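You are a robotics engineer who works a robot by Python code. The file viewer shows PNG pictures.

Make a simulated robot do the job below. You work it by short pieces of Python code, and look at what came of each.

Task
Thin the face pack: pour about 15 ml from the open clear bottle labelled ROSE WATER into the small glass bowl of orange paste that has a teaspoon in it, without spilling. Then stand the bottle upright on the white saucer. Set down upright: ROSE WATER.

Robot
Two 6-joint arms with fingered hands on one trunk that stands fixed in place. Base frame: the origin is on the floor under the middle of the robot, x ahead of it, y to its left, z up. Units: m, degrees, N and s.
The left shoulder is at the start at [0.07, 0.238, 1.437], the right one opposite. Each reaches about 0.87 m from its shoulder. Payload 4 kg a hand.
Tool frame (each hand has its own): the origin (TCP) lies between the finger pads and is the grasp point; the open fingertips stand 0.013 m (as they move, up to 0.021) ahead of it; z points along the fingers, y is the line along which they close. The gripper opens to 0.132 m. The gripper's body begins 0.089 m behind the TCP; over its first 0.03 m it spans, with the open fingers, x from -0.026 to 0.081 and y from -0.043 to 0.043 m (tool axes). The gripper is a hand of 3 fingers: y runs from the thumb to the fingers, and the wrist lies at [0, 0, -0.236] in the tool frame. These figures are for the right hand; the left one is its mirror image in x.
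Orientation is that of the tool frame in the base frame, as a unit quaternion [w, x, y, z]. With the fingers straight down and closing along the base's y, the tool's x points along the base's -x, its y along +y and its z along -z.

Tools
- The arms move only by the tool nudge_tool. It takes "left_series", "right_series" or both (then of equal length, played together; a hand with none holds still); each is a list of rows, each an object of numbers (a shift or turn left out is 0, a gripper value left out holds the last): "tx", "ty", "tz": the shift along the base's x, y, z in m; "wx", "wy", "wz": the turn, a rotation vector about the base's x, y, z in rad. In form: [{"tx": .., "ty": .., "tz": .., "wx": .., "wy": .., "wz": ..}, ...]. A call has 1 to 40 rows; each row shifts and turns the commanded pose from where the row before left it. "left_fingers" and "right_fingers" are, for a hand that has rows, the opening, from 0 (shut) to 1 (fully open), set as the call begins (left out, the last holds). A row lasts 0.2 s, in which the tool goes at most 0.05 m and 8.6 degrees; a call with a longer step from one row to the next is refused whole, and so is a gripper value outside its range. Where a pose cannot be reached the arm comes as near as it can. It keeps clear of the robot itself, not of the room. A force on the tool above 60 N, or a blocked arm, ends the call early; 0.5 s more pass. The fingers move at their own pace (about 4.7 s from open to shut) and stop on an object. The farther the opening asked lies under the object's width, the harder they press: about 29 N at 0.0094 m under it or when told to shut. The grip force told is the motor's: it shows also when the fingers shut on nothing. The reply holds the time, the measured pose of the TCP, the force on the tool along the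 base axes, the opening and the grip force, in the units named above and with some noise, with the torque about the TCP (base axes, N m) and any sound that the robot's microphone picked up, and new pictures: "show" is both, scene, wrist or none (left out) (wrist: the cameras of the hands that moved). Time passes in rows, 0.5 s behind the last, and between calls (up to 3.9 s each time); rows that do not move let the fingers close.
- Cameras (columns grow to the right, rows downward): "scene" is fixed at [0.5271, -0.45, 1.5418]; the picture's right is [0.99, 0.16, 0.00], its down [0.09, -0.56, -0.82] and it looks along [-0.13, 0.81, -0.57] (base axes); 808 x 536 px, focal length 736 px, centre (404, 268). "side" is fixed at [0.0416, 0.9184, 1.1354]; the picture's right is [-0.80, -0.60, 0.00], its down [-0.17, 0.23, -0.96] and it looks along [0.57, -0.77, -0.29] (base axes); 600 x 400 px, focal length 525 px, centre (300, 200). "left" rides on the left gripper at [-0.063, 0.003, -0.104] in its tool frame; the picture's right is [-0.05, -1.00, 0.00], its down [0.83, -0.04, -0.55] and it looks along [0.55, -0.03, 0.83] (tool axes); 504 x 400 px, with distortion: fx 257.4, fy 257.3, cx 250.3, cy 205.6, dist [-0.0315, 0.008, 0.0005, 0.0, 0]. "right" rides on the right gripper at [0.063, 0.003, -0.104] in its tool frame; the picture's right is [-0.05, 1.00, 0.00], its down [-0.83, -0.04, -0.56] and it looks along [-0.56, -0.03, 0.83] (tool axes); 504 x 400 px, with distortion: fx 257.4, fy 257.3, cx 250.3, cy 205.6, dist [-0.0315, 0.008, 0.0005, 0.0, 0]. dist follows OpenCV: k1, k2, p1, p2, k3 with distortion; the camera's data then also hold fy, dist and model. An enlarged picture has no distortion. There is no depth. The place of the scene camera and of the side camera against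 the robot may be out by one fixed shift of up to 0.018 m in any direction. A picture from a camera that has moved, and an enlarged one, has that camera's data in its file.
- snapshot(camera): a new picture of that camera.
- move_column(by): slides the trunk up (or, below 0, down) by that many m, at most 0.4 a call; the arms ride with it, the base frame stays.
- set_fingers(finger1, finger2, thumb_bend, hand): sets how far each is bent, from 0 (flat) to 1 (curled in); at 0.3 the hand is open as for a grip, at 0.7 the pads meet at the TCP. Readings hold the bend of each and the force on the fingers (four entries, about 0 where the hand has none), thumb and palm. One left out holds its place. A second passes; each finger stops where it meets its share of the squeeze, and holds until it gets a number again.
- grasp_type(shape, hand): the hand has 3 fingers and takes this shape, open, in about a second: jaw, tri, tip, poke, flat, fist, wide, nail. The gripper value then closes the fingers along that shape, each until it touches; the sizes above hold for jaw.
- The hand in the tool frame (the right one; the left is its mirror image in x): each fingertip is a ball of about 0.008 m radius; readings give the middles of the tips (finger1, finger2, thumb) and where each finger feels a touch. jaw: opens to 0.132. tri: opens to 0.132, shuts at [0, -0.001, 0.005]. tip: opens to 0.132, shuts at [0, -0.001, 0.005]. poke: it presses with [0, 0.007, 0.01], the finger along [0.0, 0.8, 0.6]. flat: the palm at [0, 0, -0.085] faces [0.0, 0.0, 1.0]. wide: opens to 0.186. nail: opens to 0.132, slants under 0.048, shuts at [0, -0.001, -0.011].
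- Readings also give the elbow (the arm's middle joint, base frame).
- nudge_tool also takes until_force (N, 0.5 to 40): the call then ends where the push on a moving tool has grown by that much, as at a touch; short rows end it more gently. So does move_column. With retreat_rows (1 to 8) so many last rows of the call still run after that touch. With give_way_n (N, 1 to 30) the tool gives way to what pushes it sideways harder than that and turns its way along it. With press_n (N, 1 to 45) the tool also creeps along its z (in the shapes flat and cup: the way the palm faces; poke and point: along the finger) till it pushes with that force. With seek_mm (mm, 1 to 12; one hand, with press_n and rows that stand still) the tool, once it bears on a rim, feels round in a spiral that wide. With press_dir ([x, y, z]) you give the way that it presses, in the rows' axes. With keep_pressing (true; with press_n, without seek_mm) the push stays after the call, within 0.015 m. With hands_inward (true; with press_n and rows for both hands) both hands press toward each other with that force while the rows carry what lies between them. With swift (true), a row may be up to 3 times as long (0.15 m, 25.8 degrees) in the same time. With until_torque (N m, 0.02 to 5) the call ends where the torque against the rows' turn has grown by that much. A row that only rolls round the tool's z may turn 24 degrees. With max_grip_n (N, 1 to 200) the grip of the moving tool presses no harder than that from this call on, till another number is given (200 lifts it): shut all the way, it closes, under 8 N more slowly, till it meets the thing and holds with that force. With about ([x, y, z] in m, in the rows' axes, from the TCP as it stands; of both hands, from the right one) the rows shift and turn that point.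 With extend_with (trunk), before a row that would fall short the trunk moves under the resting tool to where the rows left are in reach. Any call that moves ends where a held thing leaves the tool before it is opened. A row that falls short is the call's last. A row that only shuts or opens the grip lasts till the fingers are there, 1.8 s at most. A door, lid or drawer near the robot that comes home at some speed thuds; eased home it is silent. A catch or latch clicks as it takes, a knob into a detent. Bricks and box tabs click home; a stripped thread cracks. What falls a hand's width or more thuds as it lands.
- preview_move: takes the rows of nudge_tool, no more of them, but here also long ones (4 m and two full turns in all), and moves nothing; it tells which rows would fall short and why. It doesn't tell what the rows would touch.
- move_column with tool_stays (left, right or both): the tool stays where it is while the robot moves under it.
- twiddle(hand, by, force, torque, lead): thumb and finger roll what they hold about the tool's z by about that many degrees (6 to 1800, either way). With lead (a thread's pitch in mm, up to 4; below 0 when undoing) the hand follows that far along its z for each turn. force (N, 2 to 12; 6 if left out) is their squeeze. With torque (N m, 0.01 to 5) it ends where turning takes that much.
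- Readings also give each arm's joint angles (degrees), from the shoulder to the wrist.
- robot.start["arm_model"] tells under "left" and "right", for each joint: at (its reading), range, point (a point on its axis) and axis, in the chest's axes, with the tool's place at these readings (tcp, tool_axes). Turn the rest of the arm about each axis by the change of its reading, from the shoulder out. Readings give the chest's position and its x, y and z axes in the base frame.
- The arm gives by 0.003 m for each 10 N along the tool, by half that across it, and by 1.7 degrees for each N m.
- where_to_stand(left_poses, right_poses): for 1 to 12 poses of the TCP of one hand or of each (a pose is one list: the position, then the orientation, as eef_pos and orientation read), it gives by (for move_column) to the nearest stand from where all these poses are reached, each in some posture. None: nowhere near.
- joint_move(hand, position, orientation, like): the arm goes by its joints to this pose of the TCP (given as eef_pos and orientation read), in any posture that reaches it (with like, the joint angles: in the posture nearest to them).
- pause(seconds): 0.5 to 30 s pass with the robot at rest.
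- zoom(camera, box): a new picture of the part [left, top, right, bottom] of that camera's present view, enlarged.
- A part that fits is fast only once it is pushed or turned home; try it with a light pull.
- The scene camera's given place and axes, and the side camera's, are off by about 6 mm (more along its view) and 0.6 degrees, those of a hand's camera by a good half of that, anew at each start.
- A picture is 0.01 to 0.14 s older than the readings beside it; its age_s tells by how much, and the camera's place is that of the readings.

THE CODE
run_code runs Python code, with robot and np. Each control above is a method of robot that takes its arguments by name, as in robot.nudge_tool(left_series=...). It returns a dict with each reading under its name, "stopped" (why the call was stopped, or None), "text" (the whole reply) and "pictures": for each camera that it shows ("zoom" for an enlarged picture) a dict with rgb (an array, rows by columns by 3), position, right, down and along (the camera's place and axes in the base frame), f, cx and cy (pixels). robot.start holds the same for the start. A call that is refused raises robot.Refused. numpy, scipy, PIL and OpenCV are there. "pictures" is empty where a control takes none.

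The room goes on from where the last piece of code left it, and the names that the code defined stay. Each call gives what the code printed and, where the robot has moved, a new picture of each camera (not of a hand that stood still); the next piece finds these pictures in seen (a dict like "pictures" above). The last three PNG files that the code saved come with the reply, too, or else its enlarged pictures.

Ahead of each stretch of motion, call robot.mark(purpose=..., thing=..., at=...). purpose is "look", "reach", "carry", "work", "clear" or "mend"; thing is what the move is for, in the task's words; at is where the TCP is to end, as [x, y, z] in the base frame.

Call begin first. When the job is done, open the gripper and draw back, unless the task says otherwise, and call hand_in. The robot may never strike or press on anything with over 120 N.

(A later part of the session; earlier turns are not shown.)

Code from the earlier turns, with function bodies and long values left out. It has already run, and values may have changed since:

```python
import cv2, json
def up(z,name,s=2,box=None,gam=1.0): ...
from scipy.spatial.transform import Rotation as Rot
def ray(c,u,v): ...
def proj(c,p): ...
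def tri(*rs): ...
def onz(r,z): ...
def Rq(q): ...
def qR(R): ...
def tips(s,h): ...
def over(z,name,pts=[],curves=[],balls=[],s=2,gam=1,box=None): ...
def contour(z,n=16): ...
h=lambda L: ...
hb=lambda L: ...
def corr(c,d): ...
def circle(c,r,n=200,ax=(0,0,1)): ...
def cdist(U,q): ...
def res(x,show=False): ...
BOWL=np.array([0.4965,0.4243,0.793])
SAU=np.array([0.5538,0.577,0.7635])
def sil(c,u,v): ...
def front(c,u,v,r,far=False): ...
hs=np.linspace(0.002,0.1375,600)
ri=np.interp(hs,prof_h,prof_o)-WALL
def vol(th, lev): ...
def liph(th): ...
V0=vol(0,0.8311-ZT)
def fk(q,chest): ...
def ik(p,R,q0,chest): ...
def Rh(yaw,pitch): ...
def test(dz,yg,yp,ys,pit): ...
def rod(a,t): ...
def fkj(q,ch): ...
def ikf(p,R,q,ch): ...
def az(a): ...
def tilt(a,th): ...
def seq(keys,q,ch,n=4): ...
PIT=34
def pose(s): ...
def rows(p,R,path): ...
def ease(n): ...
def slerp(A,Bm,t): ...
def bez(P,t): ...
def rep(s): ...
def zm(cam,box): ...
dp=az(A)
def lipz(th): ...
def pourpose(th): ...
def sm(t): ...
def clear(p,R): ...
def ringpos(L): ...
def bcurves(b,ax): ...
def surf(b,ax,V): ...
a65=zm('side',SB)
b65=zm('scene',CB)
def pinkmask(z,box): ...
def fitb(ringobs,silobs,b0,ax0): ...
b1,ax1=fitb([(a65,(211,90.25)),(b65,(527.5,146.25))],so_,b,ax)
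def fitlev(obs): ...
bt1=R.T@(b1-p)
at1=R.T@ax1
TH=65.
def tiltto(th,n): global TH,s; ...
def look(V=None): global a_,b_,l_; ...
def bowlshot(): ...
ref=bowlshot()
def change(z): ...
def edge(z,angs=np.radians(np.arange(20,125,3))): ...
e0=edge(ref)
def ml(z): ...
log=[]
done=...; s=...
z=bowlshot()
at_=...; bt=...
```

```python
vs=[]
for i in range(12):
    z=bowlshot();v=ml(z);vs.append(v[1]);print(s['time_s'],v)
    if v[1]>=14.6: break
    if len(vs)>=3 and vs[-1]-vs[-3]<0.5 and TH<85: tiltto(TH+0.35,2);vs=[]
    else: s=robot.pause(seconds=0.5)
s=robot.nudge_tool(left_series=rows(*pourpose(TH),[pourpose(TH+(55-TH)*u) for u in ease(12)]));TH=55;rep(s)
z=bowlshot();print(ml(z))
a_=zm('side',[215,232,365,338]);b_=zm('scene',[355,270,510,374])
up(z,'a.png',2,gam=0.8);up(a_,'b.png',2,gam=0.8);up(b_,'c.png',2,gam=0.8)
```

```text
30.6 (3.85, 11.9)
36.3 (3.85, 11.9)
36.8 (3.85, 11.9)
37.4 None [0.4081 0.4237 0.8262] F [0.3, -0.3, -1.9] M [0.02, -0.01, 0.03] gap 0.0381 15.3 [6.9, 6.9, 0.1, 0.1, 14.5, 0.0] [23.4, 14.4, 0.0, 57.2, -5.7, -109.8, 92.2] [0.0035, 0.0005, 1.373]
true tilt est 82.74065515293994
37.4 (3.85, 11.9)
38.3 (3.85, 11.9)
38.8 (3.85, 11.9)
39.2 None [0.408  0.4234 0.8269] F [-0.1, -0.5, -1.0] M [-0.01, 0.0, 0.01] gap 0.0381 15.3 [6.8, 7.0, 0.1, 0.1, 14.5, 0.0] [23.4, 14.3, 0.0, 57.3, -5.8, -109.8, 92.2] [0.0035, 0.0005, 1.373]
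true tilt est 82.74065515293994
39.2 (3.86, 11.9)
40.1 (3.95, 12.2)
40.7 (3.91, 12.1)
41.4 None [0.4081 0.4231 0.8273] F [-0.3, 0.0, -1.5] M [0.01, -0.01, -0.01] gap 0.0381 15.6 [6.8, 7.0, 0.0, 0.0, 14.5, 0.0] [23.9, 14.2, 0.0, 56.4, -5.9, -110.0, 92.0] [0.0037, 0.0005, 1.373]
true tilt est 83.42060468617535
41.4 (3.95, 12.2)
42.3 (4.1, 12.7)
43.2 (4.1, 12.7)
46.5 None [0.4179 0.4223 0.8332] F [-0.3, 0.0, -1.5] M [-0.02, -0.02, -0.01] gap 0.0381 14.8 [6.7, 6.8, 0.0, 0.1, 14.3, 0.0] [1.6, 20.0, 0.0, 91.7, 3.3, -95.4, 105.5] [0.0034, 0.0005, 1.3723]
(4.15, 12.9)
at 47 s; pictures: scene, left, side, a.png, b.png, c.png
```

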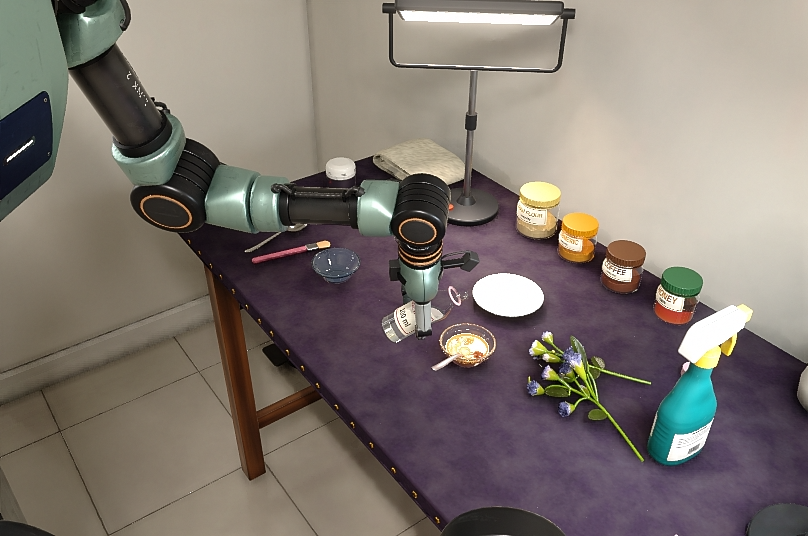

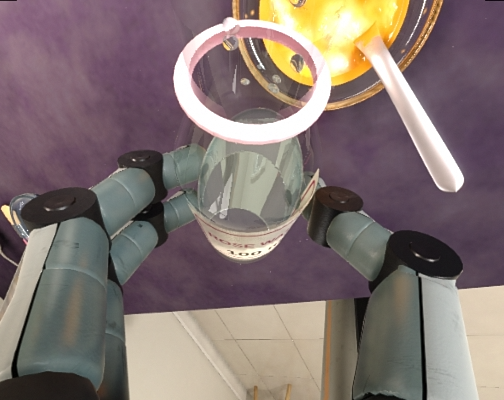

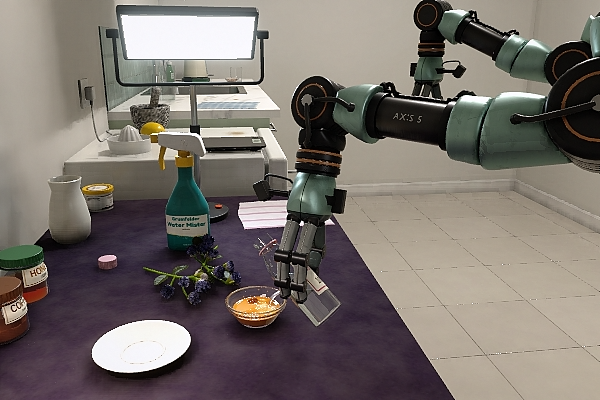

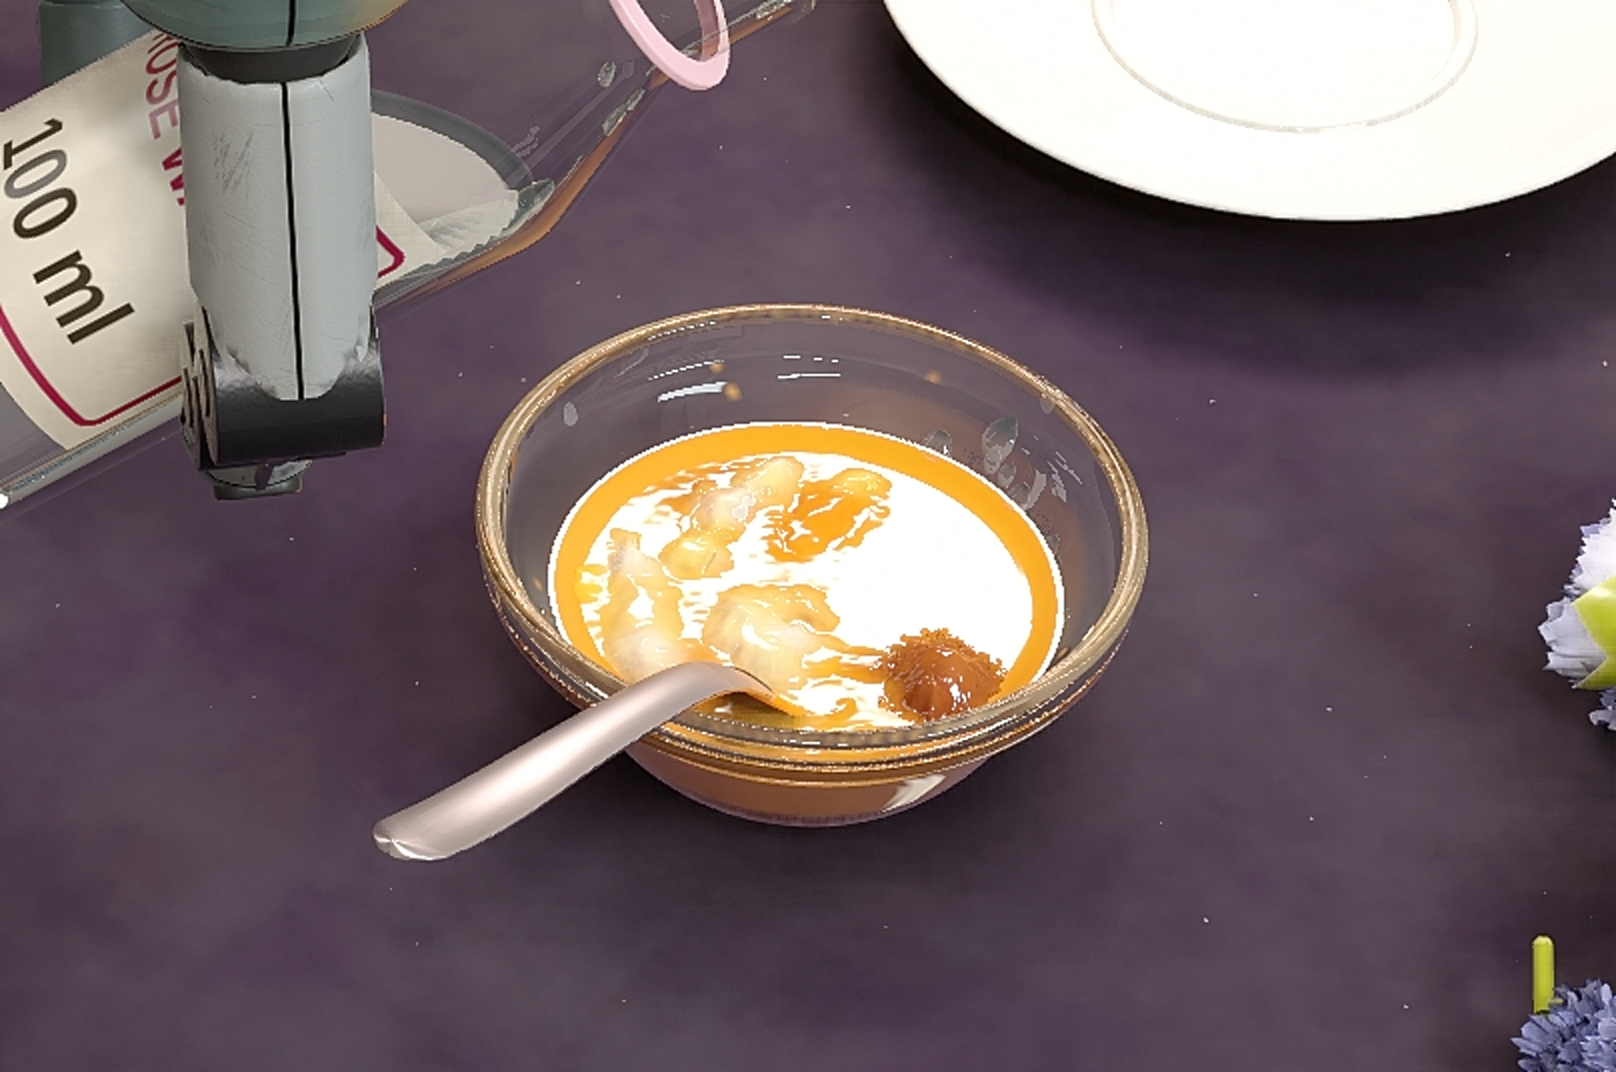

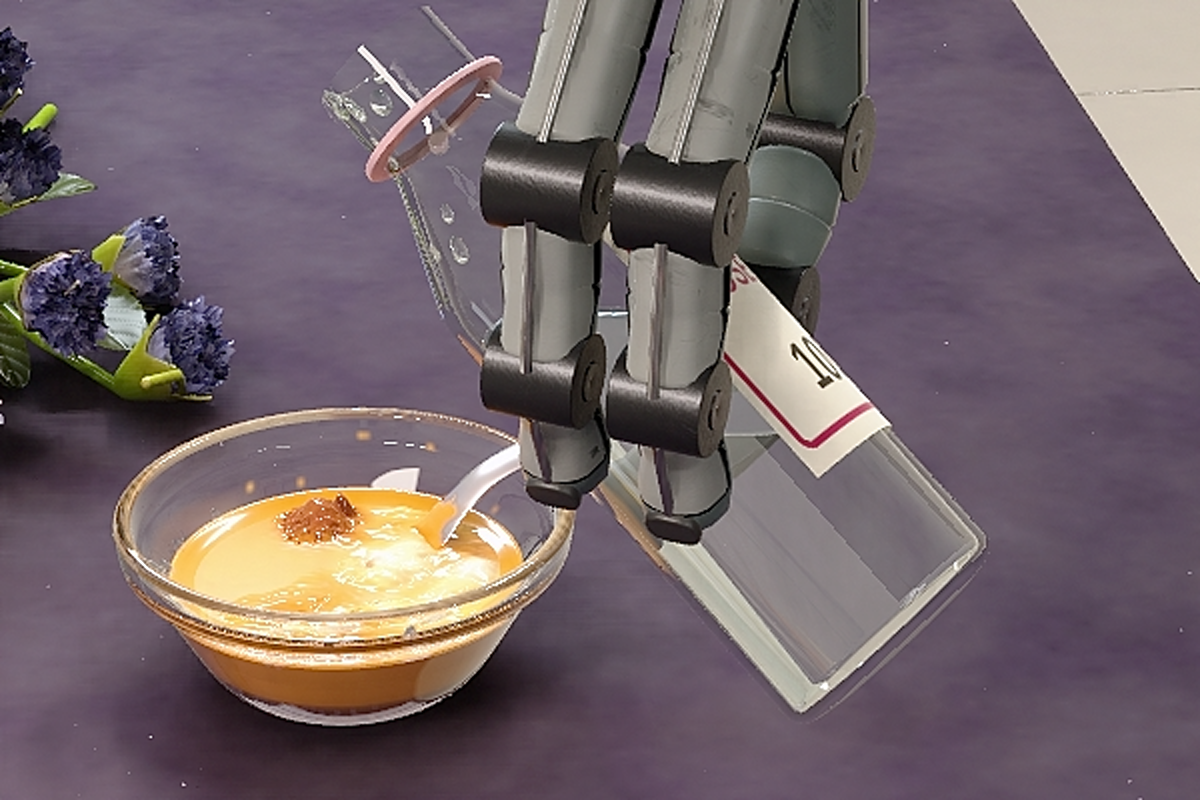

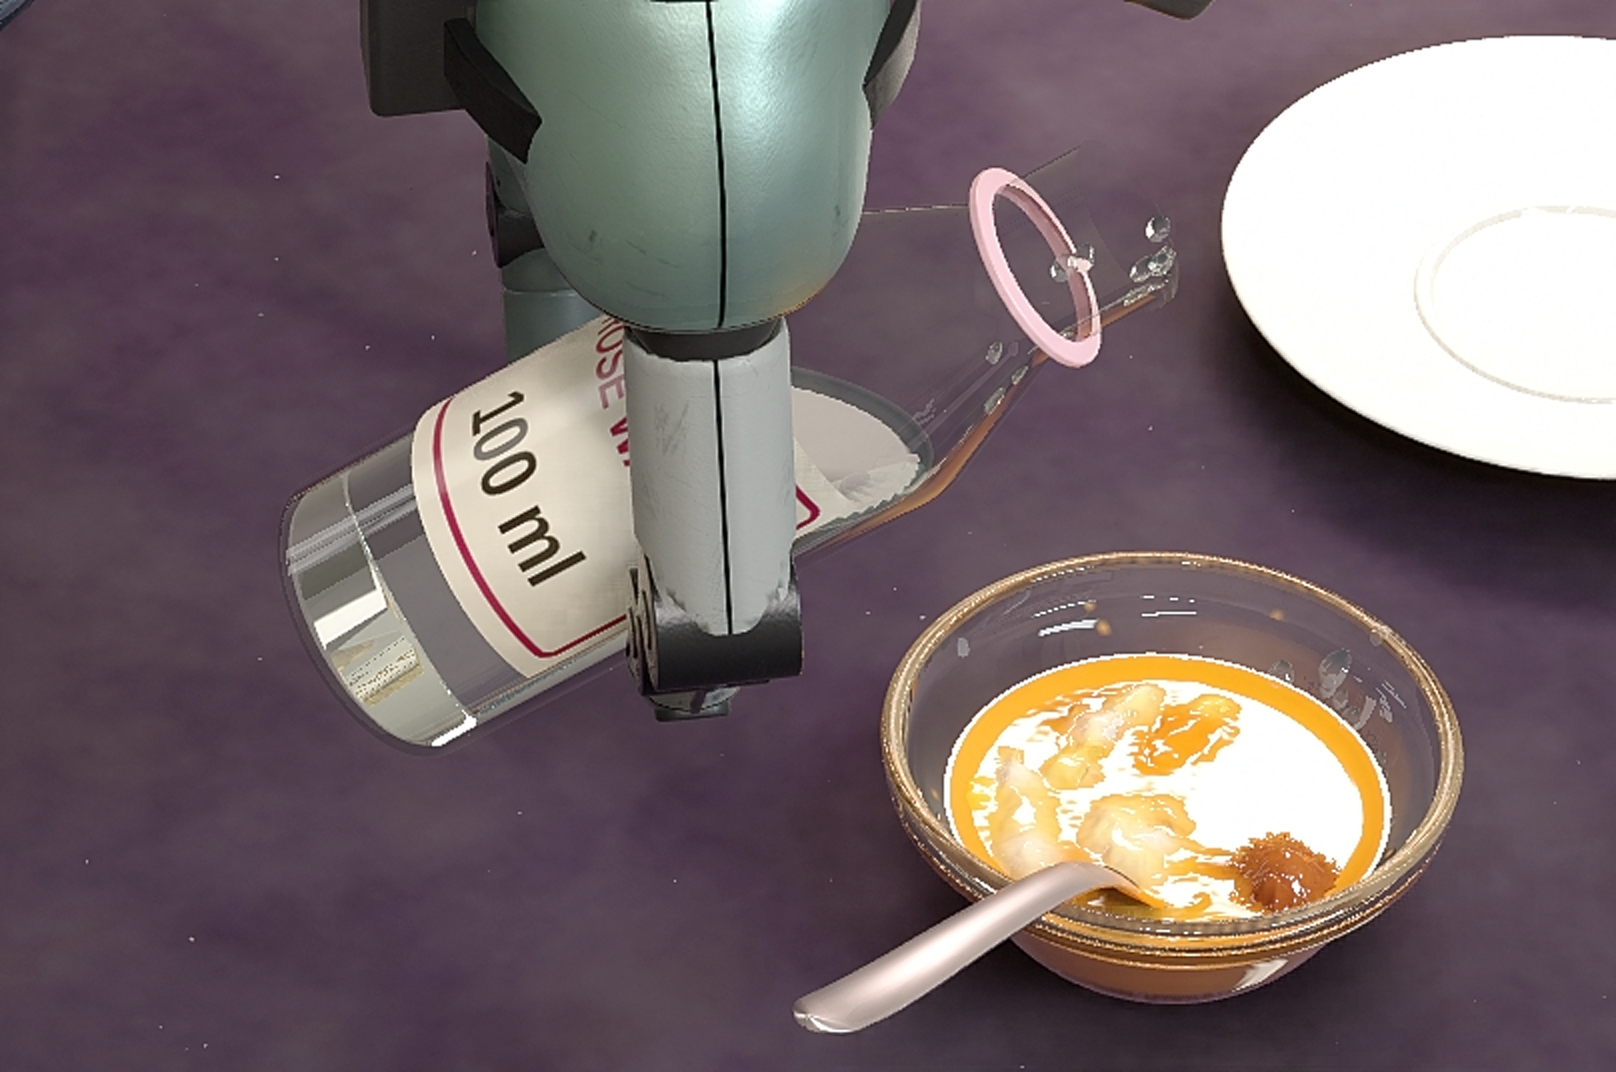

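```python
p,R=pose(s);ax=R@at1
so2=[(a_,(u/2,v/2)) for u,v in((975,533),(890,432),(797,706),(680,577))]+[(b_,(u/2,v/2)) for u,v in((310,489),(410,435),(475,729),(620,648))]
b2,ax2=fitb([(a_,((366+502)/4,(56+182)/4)),(b_,((969+1100)/4,(168+367)/4))],so2,p+R@bt1,ax);print(np.degrees(np.arccos(ax[2])))
lv2=fitlev([(z,h([(548,580),(800,421),(1066,605),(640,456),(970,466)])),(a_,h([(350,487),(170,575),(220,513),(480,512)]))])
def fitV(b,ax,obs):
    out=[]
    for c,u in obs:
        Vs=np.arange(70,115,0.25);o,d=ray(c,*u)
        ts=np.linspace(-0.1,0.1,4001)+(b+0.07*ax-o)@d;X=o+ts[:,None]*d;hh=(X-b)@ax;rr=np.linalg.norm(X-b-hh[:,None]*ax,axis=1)
        ins=np.where(rr<np.interp(hh,hs,ri))[0];th=np.degrees(np.arccos(ax[2]))
        out.append([round(vol(th,X[k,2]-b[2]),1) for k in(ins[0],ins[-1])] if len(ins) else None)
    return out
print('before',fitV(b1,ax1,[(a65,(400,226.5)),(a65,(308,147.5)),(b65,(420,160)),(b65,(460,172))]))
print('now',fitV(b2,ax2,[(a_,(372,218)),(a_,(306,155.5)),(b_,(405,184.5)),(b_,(435,194))]))
cvv=bcurves(b2,ax2)+[surf(b2,ax2,V0-13)]
over(a_,'a.png',curves=cvv,gam=0.75,s=3,box=[150,0,510,380]);over(b_,'b.png',curves=cvv,gam=0.75,s=3,box=[120,60,620,400])
```

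```text
ring [0.4723 0.4251 0.8775] [0.0, 0.0] tilt,az,r [52.9335  4.1118 21.3344] [-0.46  0.56 -0.1   0.12 -0.   -0.01  0.32 -0.44]
53.521682738100694
bowl level,r [780.9     33.2818] [ 0.09 -0.05  0.31 -0.35  0.23 -0.14 -0.36  0.46 -0.16]
before [[np.float64(99.2), np.float64(39.7)], [np.float64(143.8), np.float64(101.0)], [np.float64(156.4), np.float64(101.3)], [np.float64(153.4), np.float64(100.7)]]
now [[np.float64(87.1), np.float64(41.7)], [np.float64(125.8), np.float64(85.3)], [np.float64(145.7), np.float64(88.1)], [np.float64(143.5), np.float64(88.0)]]
at 47 s; pictures: a.png, b.png
```

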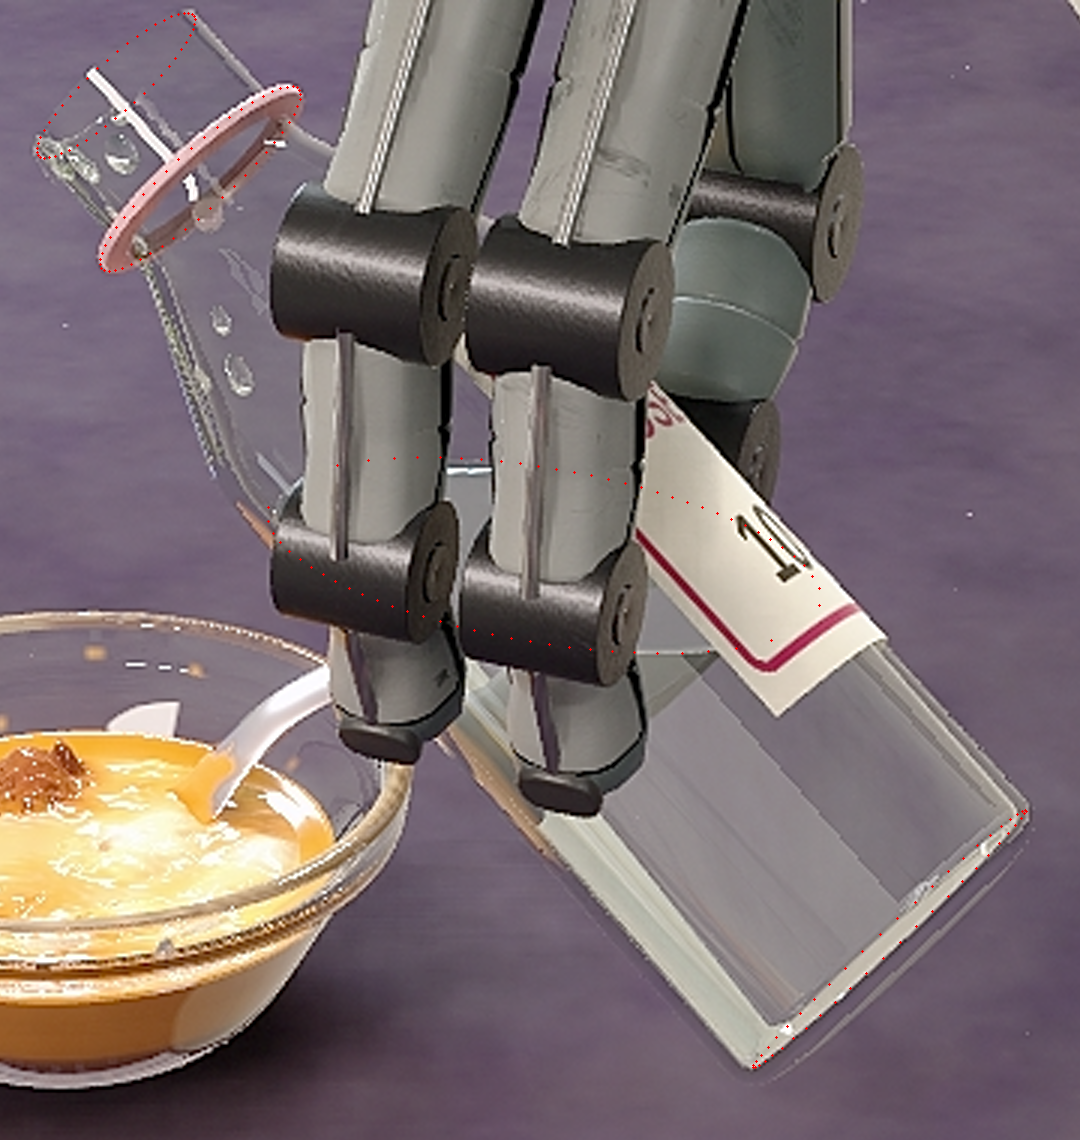

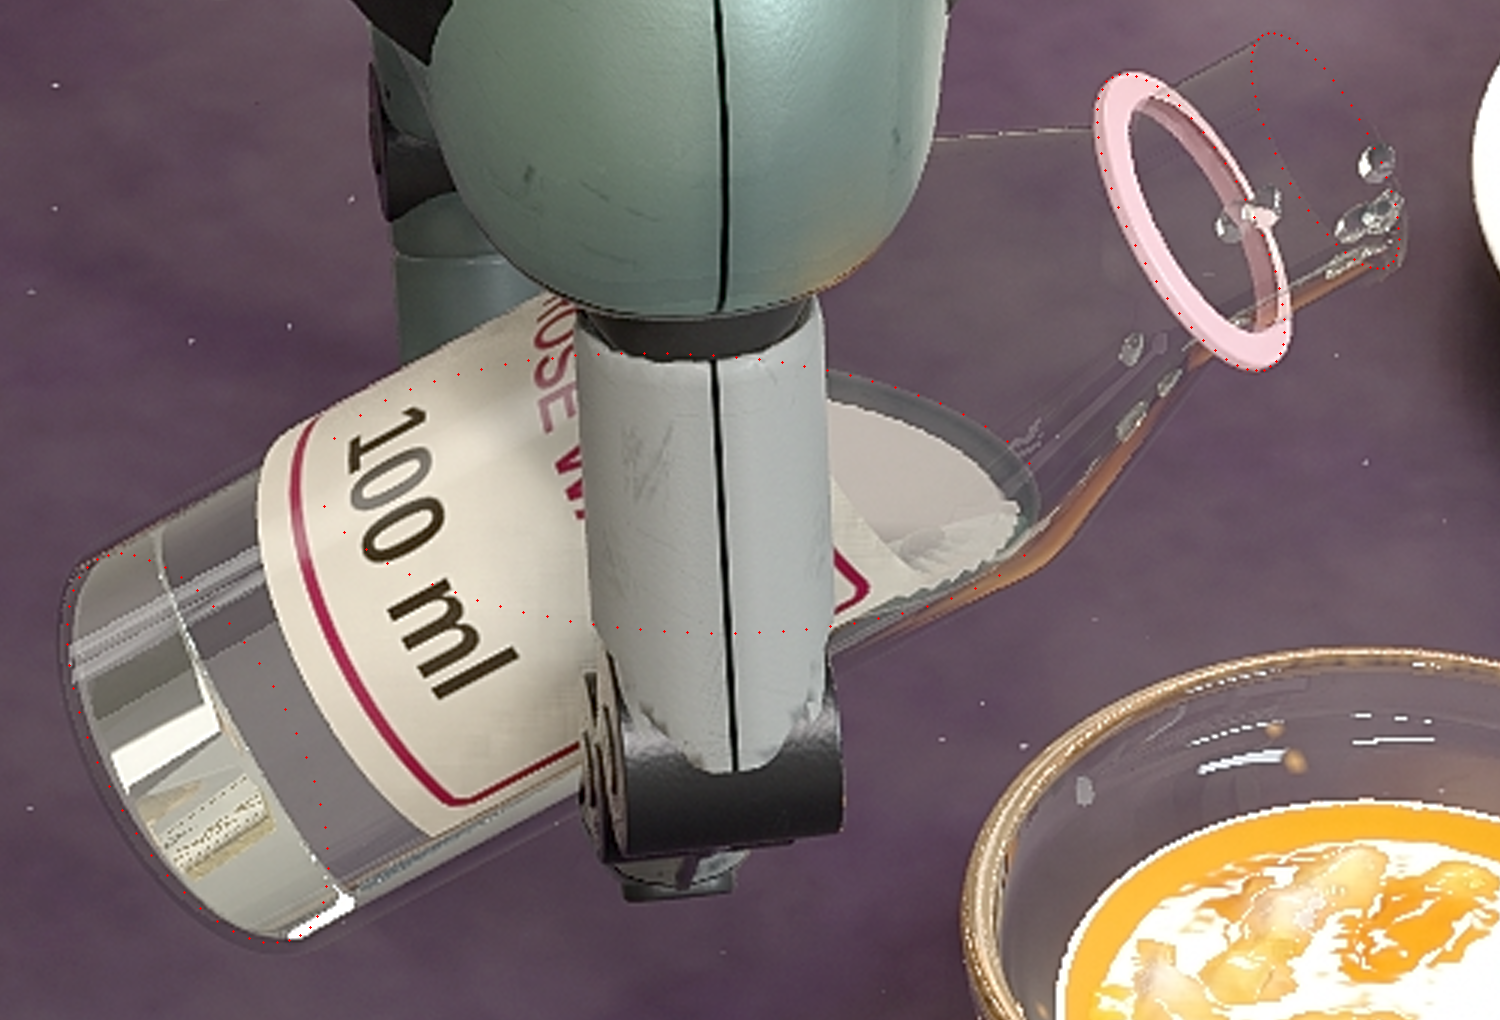

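```python
bt2=R.T@(b2-p);at2=R.T@ax2
_pp=pourpose
def pourpose(th):
    p_,R_=_pp(th);return p_+sm((th-70)/14)*(-0.004*dp+[0,-0.002,-0.006]),R_
robot.mark(purpose='work',thing='pour the last of the 15 ml of ROSE WATER into the bowl',at=list(map(float,pourpose(85)[0])))
tiltto(84.7,18)
vs=[]
for i in range(30):
    z=bowlshot();v=ml(z);vs.append(v[1]);print(s['time_s'],v)
    rate=vs[-1]-vs[-2] if len(vs)>1 else vs[-1]-12.9
    if v[1]+max(rate,0)*0.7>=14.6: break
    if rate<0.25 and TH<87 and i%2==1: tiltto(TH+0.5,3)
    else: s=robot.pause(seconds=0.5)
u_=np.linspace(0,1,13)[1:];u_=0.5*ease(12)+0.5*(1-(1-u_)**2)
s=robot.nudge_tool(left_series=rows(*pourpose(TH),[pourpose(TH+(55-TH)*u) for u in u_]));TH=55;rep(s)
z=bowlshot();print(ml(z))
a_=zm('side',[215,232,365,338]);b_=zm('scene',[355,270,510,374])
p,R=pose(s);cvv=bcurves(p+R@bt2,R@at2)
up(z,'a.png',2,gam=0.8);over(a_,'b.png',curves=cvv,gam=0.8);over(b_,'c.png',curves=cvv,gam=0.8)
```

```text
50.6 None [0.4044 0.4187 0.82  ] F [-0.9, -0.3, -2.1] M [0.02, 0.02, -0.02] gap 0.0381 14.5 [6.9, 6.9, 0.1, 0.0, 14.4, 0.0] [22.6, 13.9, 0.0, 57.5, -5.9, -109.1, 92.7] [0.004, 0.0009, 1.3739]
true tilt est 82.85021924066103
50.6 (4.16, 12.9)
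51.5 (4.15, 12.9)
52.2 None [0.404  0.4189 0.8204] F [-0.2, -0.2, -1.5] M [0.04, 0.02, -0.02] gap 0.0381 15.1 [6.9, 6.9, 0.0, 0.1, 14.5, 0.0] [23.0, 13.9, 0.0, 56.7, -6.1, -109.3, 92.4] [0.004, 0.0009, 1.3739]
true tilt est 83.31547446166608
52.2 (4.2, 13.1)
53.1 (4.25, 13.2)
53.9 None [0.4035 0.4198 0.8233] F [0.8, -0.4, -2.6] M [0.01, -0.01, -0.01] gap 0.0381 14.9 [6.9, 7.0, 0.0, 0.0, 14.6, 0.0] [23.5, 13.9, 0.0, 56.0, -6.2, -109.6, 92.1] [0.004, 0.001, 1.3739]
true tilt est 83.79842131738089
53.9 (4.25, 13.2)
54.8 (4.4, 13.7)
55.3 (4.31, 13.4)
55.8 (4.36, 13.6)
56.5 None [0.4053 0.4192 0.8237] F [-0.3, -0.8, -1.7] M [-0.01, 0.02, -0.03] gap 0.0381 14.8 [6.9, 6.9, 0.0, 0.0, 14.5, 0.0] [24.0, 13.7, 0.0, 55.1, -6.4, -109.8, 91.9] [0.0042, 0.0009, 1.3739]
true tilt est 84.4125655225197
56.5 (4.41, 13.7)
57.4 (4.6, 14.4)
60.3 None [0.4175 0.4235 0.8334] F [-0.6, -0.1, -1.0] M [0.04, -0.02, -0.03] gap 0.0381 14.8 [6.7, 6.8, 0.1, 0.0, 14.4, 0.0] [1.5, 20.2, 0.0, 91.7, 3.6, -95.4, 105.5] [0.0041, 0.0007, 1.3706]
(4.75, 14.9)
at 61 s; pictures: scene, side, a.png, b.png, c.png
```

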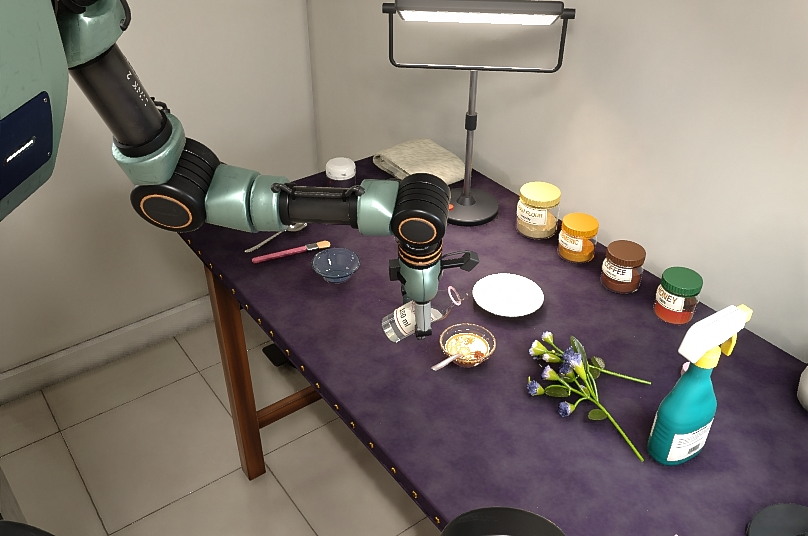

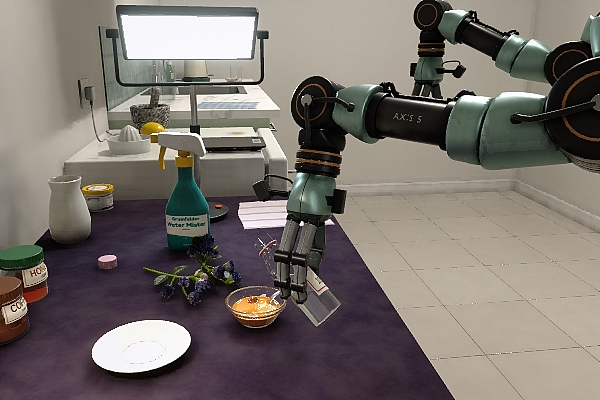

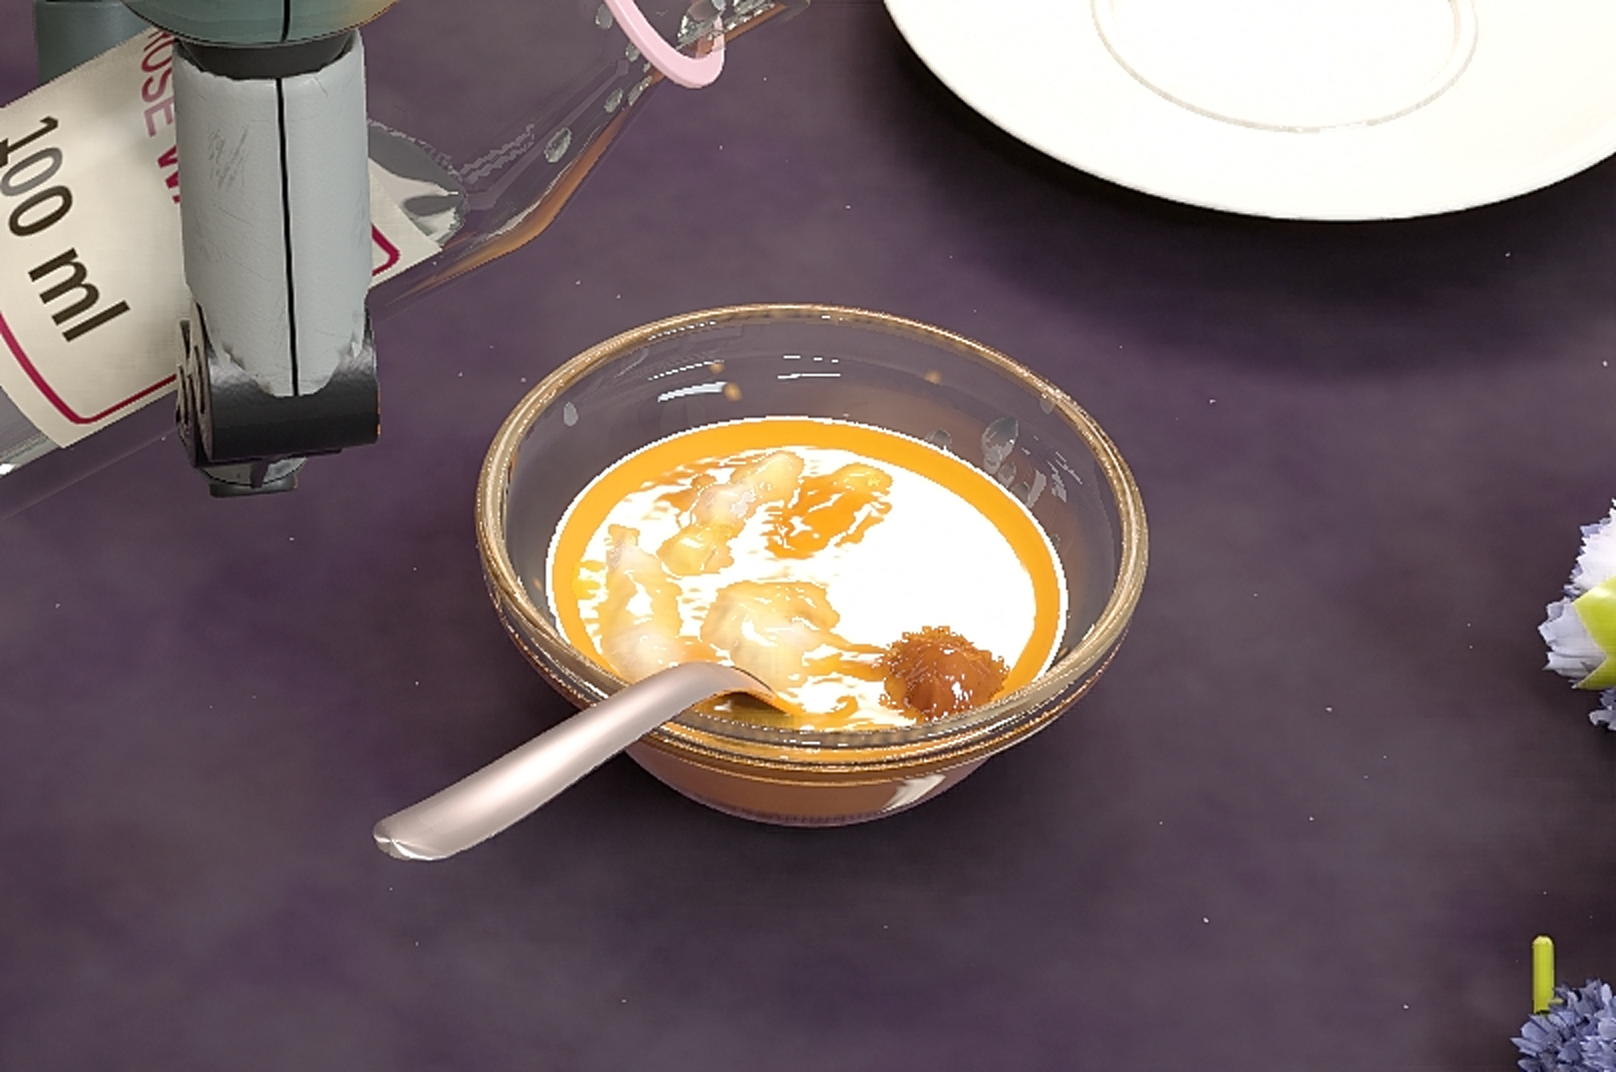

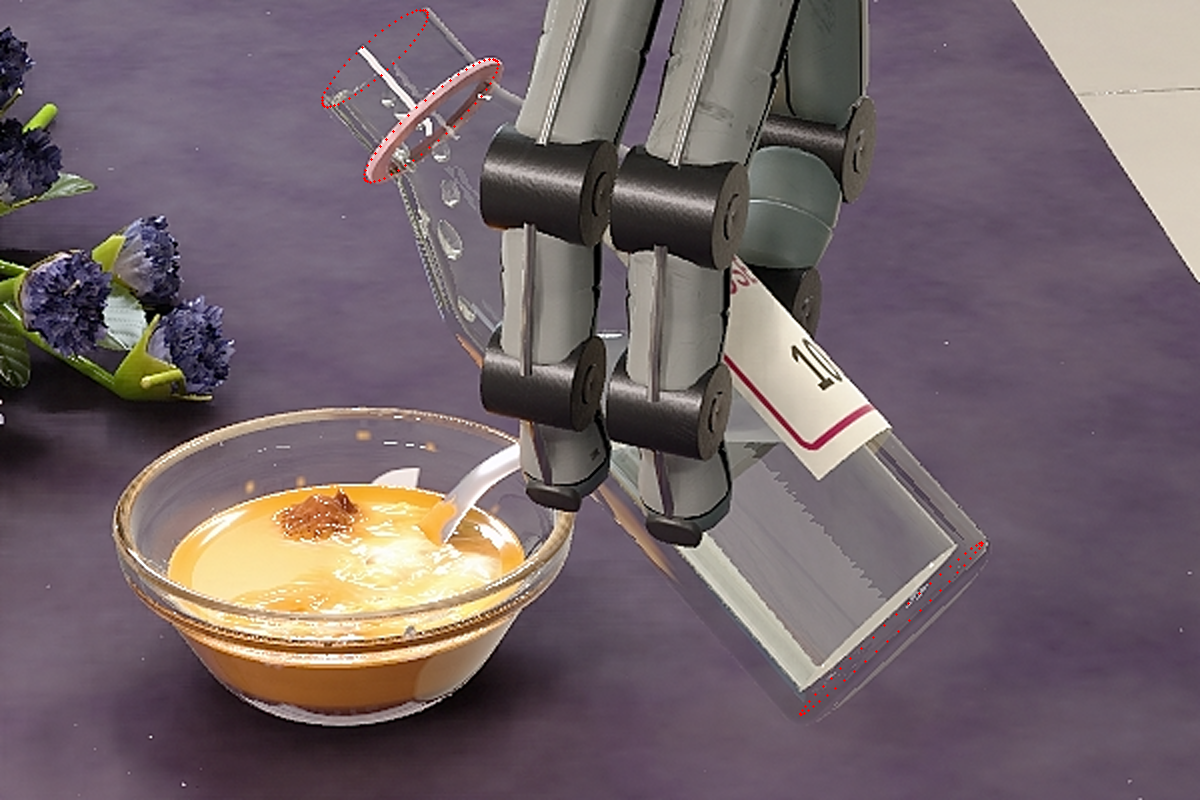

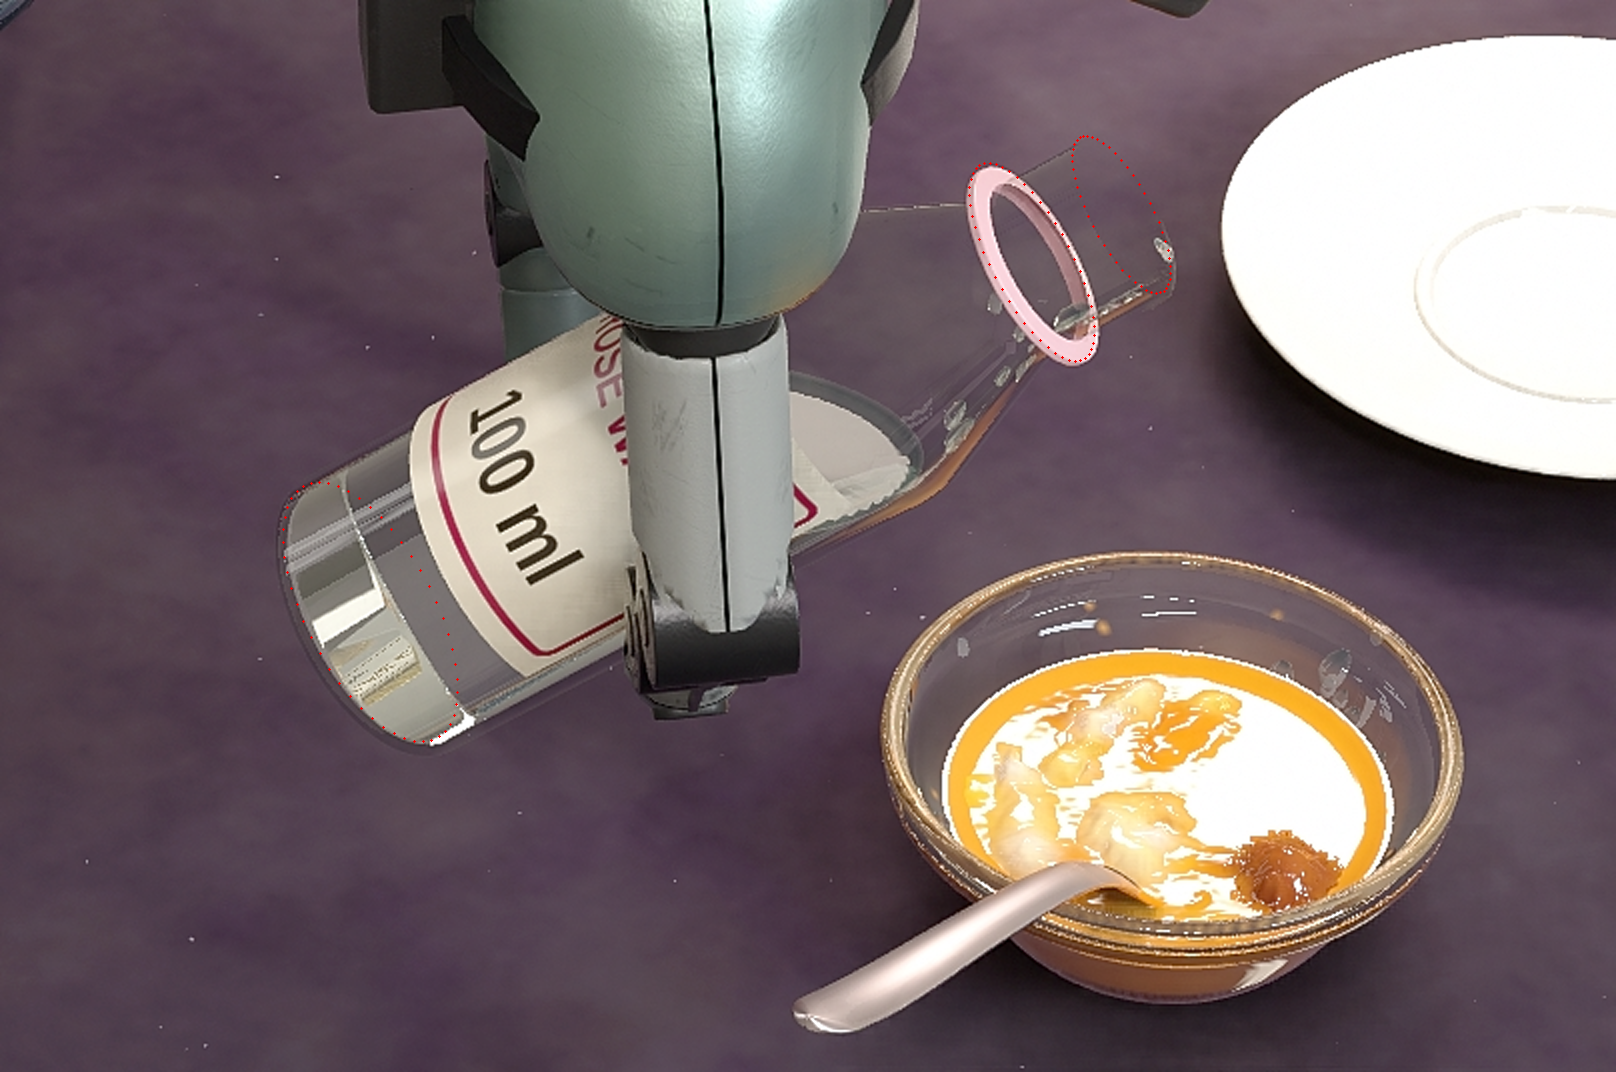

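```python
bt_o,at_o=bt,at_
pc,Rc=pourpose(55)
p,R=pose(s);print(pc-p)
R0=Rh(30,PIT);a0=R0@at2;w=np.cross(a0,[0,0,1]);RS=Rot.from_rotvec(w).as_matrix()@R0;print(np.degrees(w),RS@at2)
PS=SAU-RS@bt2;PH=PS+[0,0,0.012]
path=[(bez([p,p+[0.005,0.0,0.04],np.array([0.47,0.52,0.885]),PH+[0,0,0.045],PH],t),slerp(R,RS,1-(1-min(t/0.8,1))**1.6)) for t in ease(22)]
bt,at_=bt2,at2
q=s['left_joint angles'];ch=np.array(s['chest position']);ok=True
for a,b in path:
    q,e,sv=ikf(a,b,q,ch);c=clear(a,b);print(a+b@bt2,np.round(q),round(e,4),c);ok&=e<1e-3 and c[1:].min()>0.02
rw=rows(p,R,path);t=robot.preview_move(left_series=rw)['text'];print(t)
if ok and 'every row is in reach' in t:
    robot.mark(purpose='carry',thing='ROSE WATER bottle to the white saucer',at=list(map(float,PS)))
    s=robot.nudge_tool(left_series=rw);rep(s)
    p,R=pose(s);cvv=bcurves(p+R@bt2,R@at2)+[circle(SAU+[0,0,0.0012],0.0275,60)]
    a_=zm('side',[40,215,260,385]);b_=zm('scene',[425,210,590,322])
    over(a_,'b.png',curves=cvv,gam=1.1,s=3,box=[100,0,460,400]);over(b_,'c.png',curves=cvv,gam=1.1)
```

```text
[ 0.     -0.0014  0.0007]
[-0.8841  2.2443  0.    ] [-0. -0.  1.]
[0.3751 0.4193 0.8046] [  1.  20.   0.  92.   4. -95. 106.] 0.0 [0.0273 0.0331 0.0489 0.0392 0.0321]
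[0.3766 0.4196 0.8059] [  0.  21.   0.  94.   4. -94. 107.] 0.0 [0.029  0.035  0.0511 0.0407 0.0333]
[0.3792 0.4207 0.8079] [ -2.  22.   0.  96.   5. -92. 109.] 0.0 [0.0317 0.0371 0.0543 0.0419 0.035 ]
[0.3834 0.4234 0.8104] [ -4.  23.   0.  99.   5. -89. 111.] 0.0 [0.0352 0.0386 0.0576 0.0441 0.0372]
[0.3895 0.4282 0.8131] [ -7.  25.   0. 101.   6. -85. 114.] 0.0 [0.0391 0.0384 0.0604 0.0473 0.0398]
[0.3978 0.4357 0.8159] [ -9.  27.   0. 103.   6. -80. 118.] 0.0 [0.0432 0.0355 0.0624 0.0516 0.0432]
[0.4083 0.4459 0.8183] [-11.  29.   0. 104.   6. -75. 121.] 0.0 [0.0473 0.0303 0.0632 0.0572 0.0476]
[0.4212 0.4586 0.8203] [-13.  32.   0. 104.   6. -69. 125.] 0.0 [0.0511 0.0261 0.065  0.0654 0.0526]
[0.436  0.4733 0.8217] [-14.  34.   0. 103.   5. -62. 129.] 0.0 [0.0542 0.0251 0.0704 0.0765 0.0569]
[0.4524 0.4893 0.8222] [-15.  35.   0. 101.   3. -56. 133.] 0.0 [0.0564 0.0278 0.08   0.0894 0.06  ]
[0.4696 0.5056 0.8216] [-14.  36.   0.  97.   2. -50. 136.] 0.0 [0.0574 0.0329 0.0932 0.1017 0.0638]
[0.4868 0.5213 0.8199] [-13.  36.   0.  93.  -0. -44. 138.] 0.0 [0.0571 0.041  0.1081 0.1126 0.0697]
[0.5032 0.5358 0.817 ] [-11.  35.   0.  89.  -2. -39. 139.] 0.0 [0.0553 0.0515 0.1237 0.1216 0.0775]
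[0.518  0.5482 0.8129] [ -8.  35.   0.  84.  -4. -35. 140.] 0.0 [0.0522 0.0632 0.1379 0.1302 0.0836]
[0.5303 0.5583 0.8078] [ -6.  34.   0.  80.  -5. -31. 140.] 0.0 [0.0477 0.0738 0.1501 0.1375 0.0881]
[0.5395 0.5659 0.8021] [ -3.  33.   0.  75.  -4. -29. 138.] 0.0 [0.0421 0.0823 0.1597 0.1432 0.0886]
[0.546  0.5711 0.7959] [ -1.  32.   0.  72.  -4. -27. 137.] 0.0 [0.0359 0.0885 0.1666 0.1468 0.088 ]
[0.5502 0.5744 0.7897] [  0.  32.   0.  69.  -4. -25. 136.] 0.0 [0.0297 0.0926 0.1711 0.1485 0.0865]
[0.5525 0.5761 0.7841] [  2.  31.   0.  67.  -4. -24. 135.] 0.0 [0.0241 0.095  0.1735 0.1486 0.0843]
[0.5535 0.5768 0.7796] [  2.  31.   0.  65.  -4. -23. 135.] 0.0001 [0.0196 0.096  0.1746 0.148  0.082 ]
[0.5538 0.577  0.7766] [  3.  30.   0.  64.  -5. -23. 135.] 0.0001 [0.0166 0.0962 0.1748 0.1472 0.0803]
[0.5538 0.577  0.7755] [  3.  30.   0.  64.  -5. -22. 135.] 0.0 [0.0155 0.0963 0.1748 0.1469 0.0796]
every row is in reach
left fingertips at the last pose, as now bent (base frame): [[0.554, 0.603, 0.836], [0.541, 0.599, 0.816], [0.574, 0.554, 0.826]]
66.0 None [0.5569 0.5785 0.8292] F [1.0, 1.4, -2.2] M [-0.01, 0.0, 0.01] gap 0.0381 14.9 [6.5, 6.9, 0.0, 0.1, 14.0, 0.0] [2.3, 30.4, 0.0, 64.9, -5.6, -22.5, 135.8] [0.0043, 0.0012, 1.3706]
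at 66 s; pictures: scene, left, side, b.png, c.png
```

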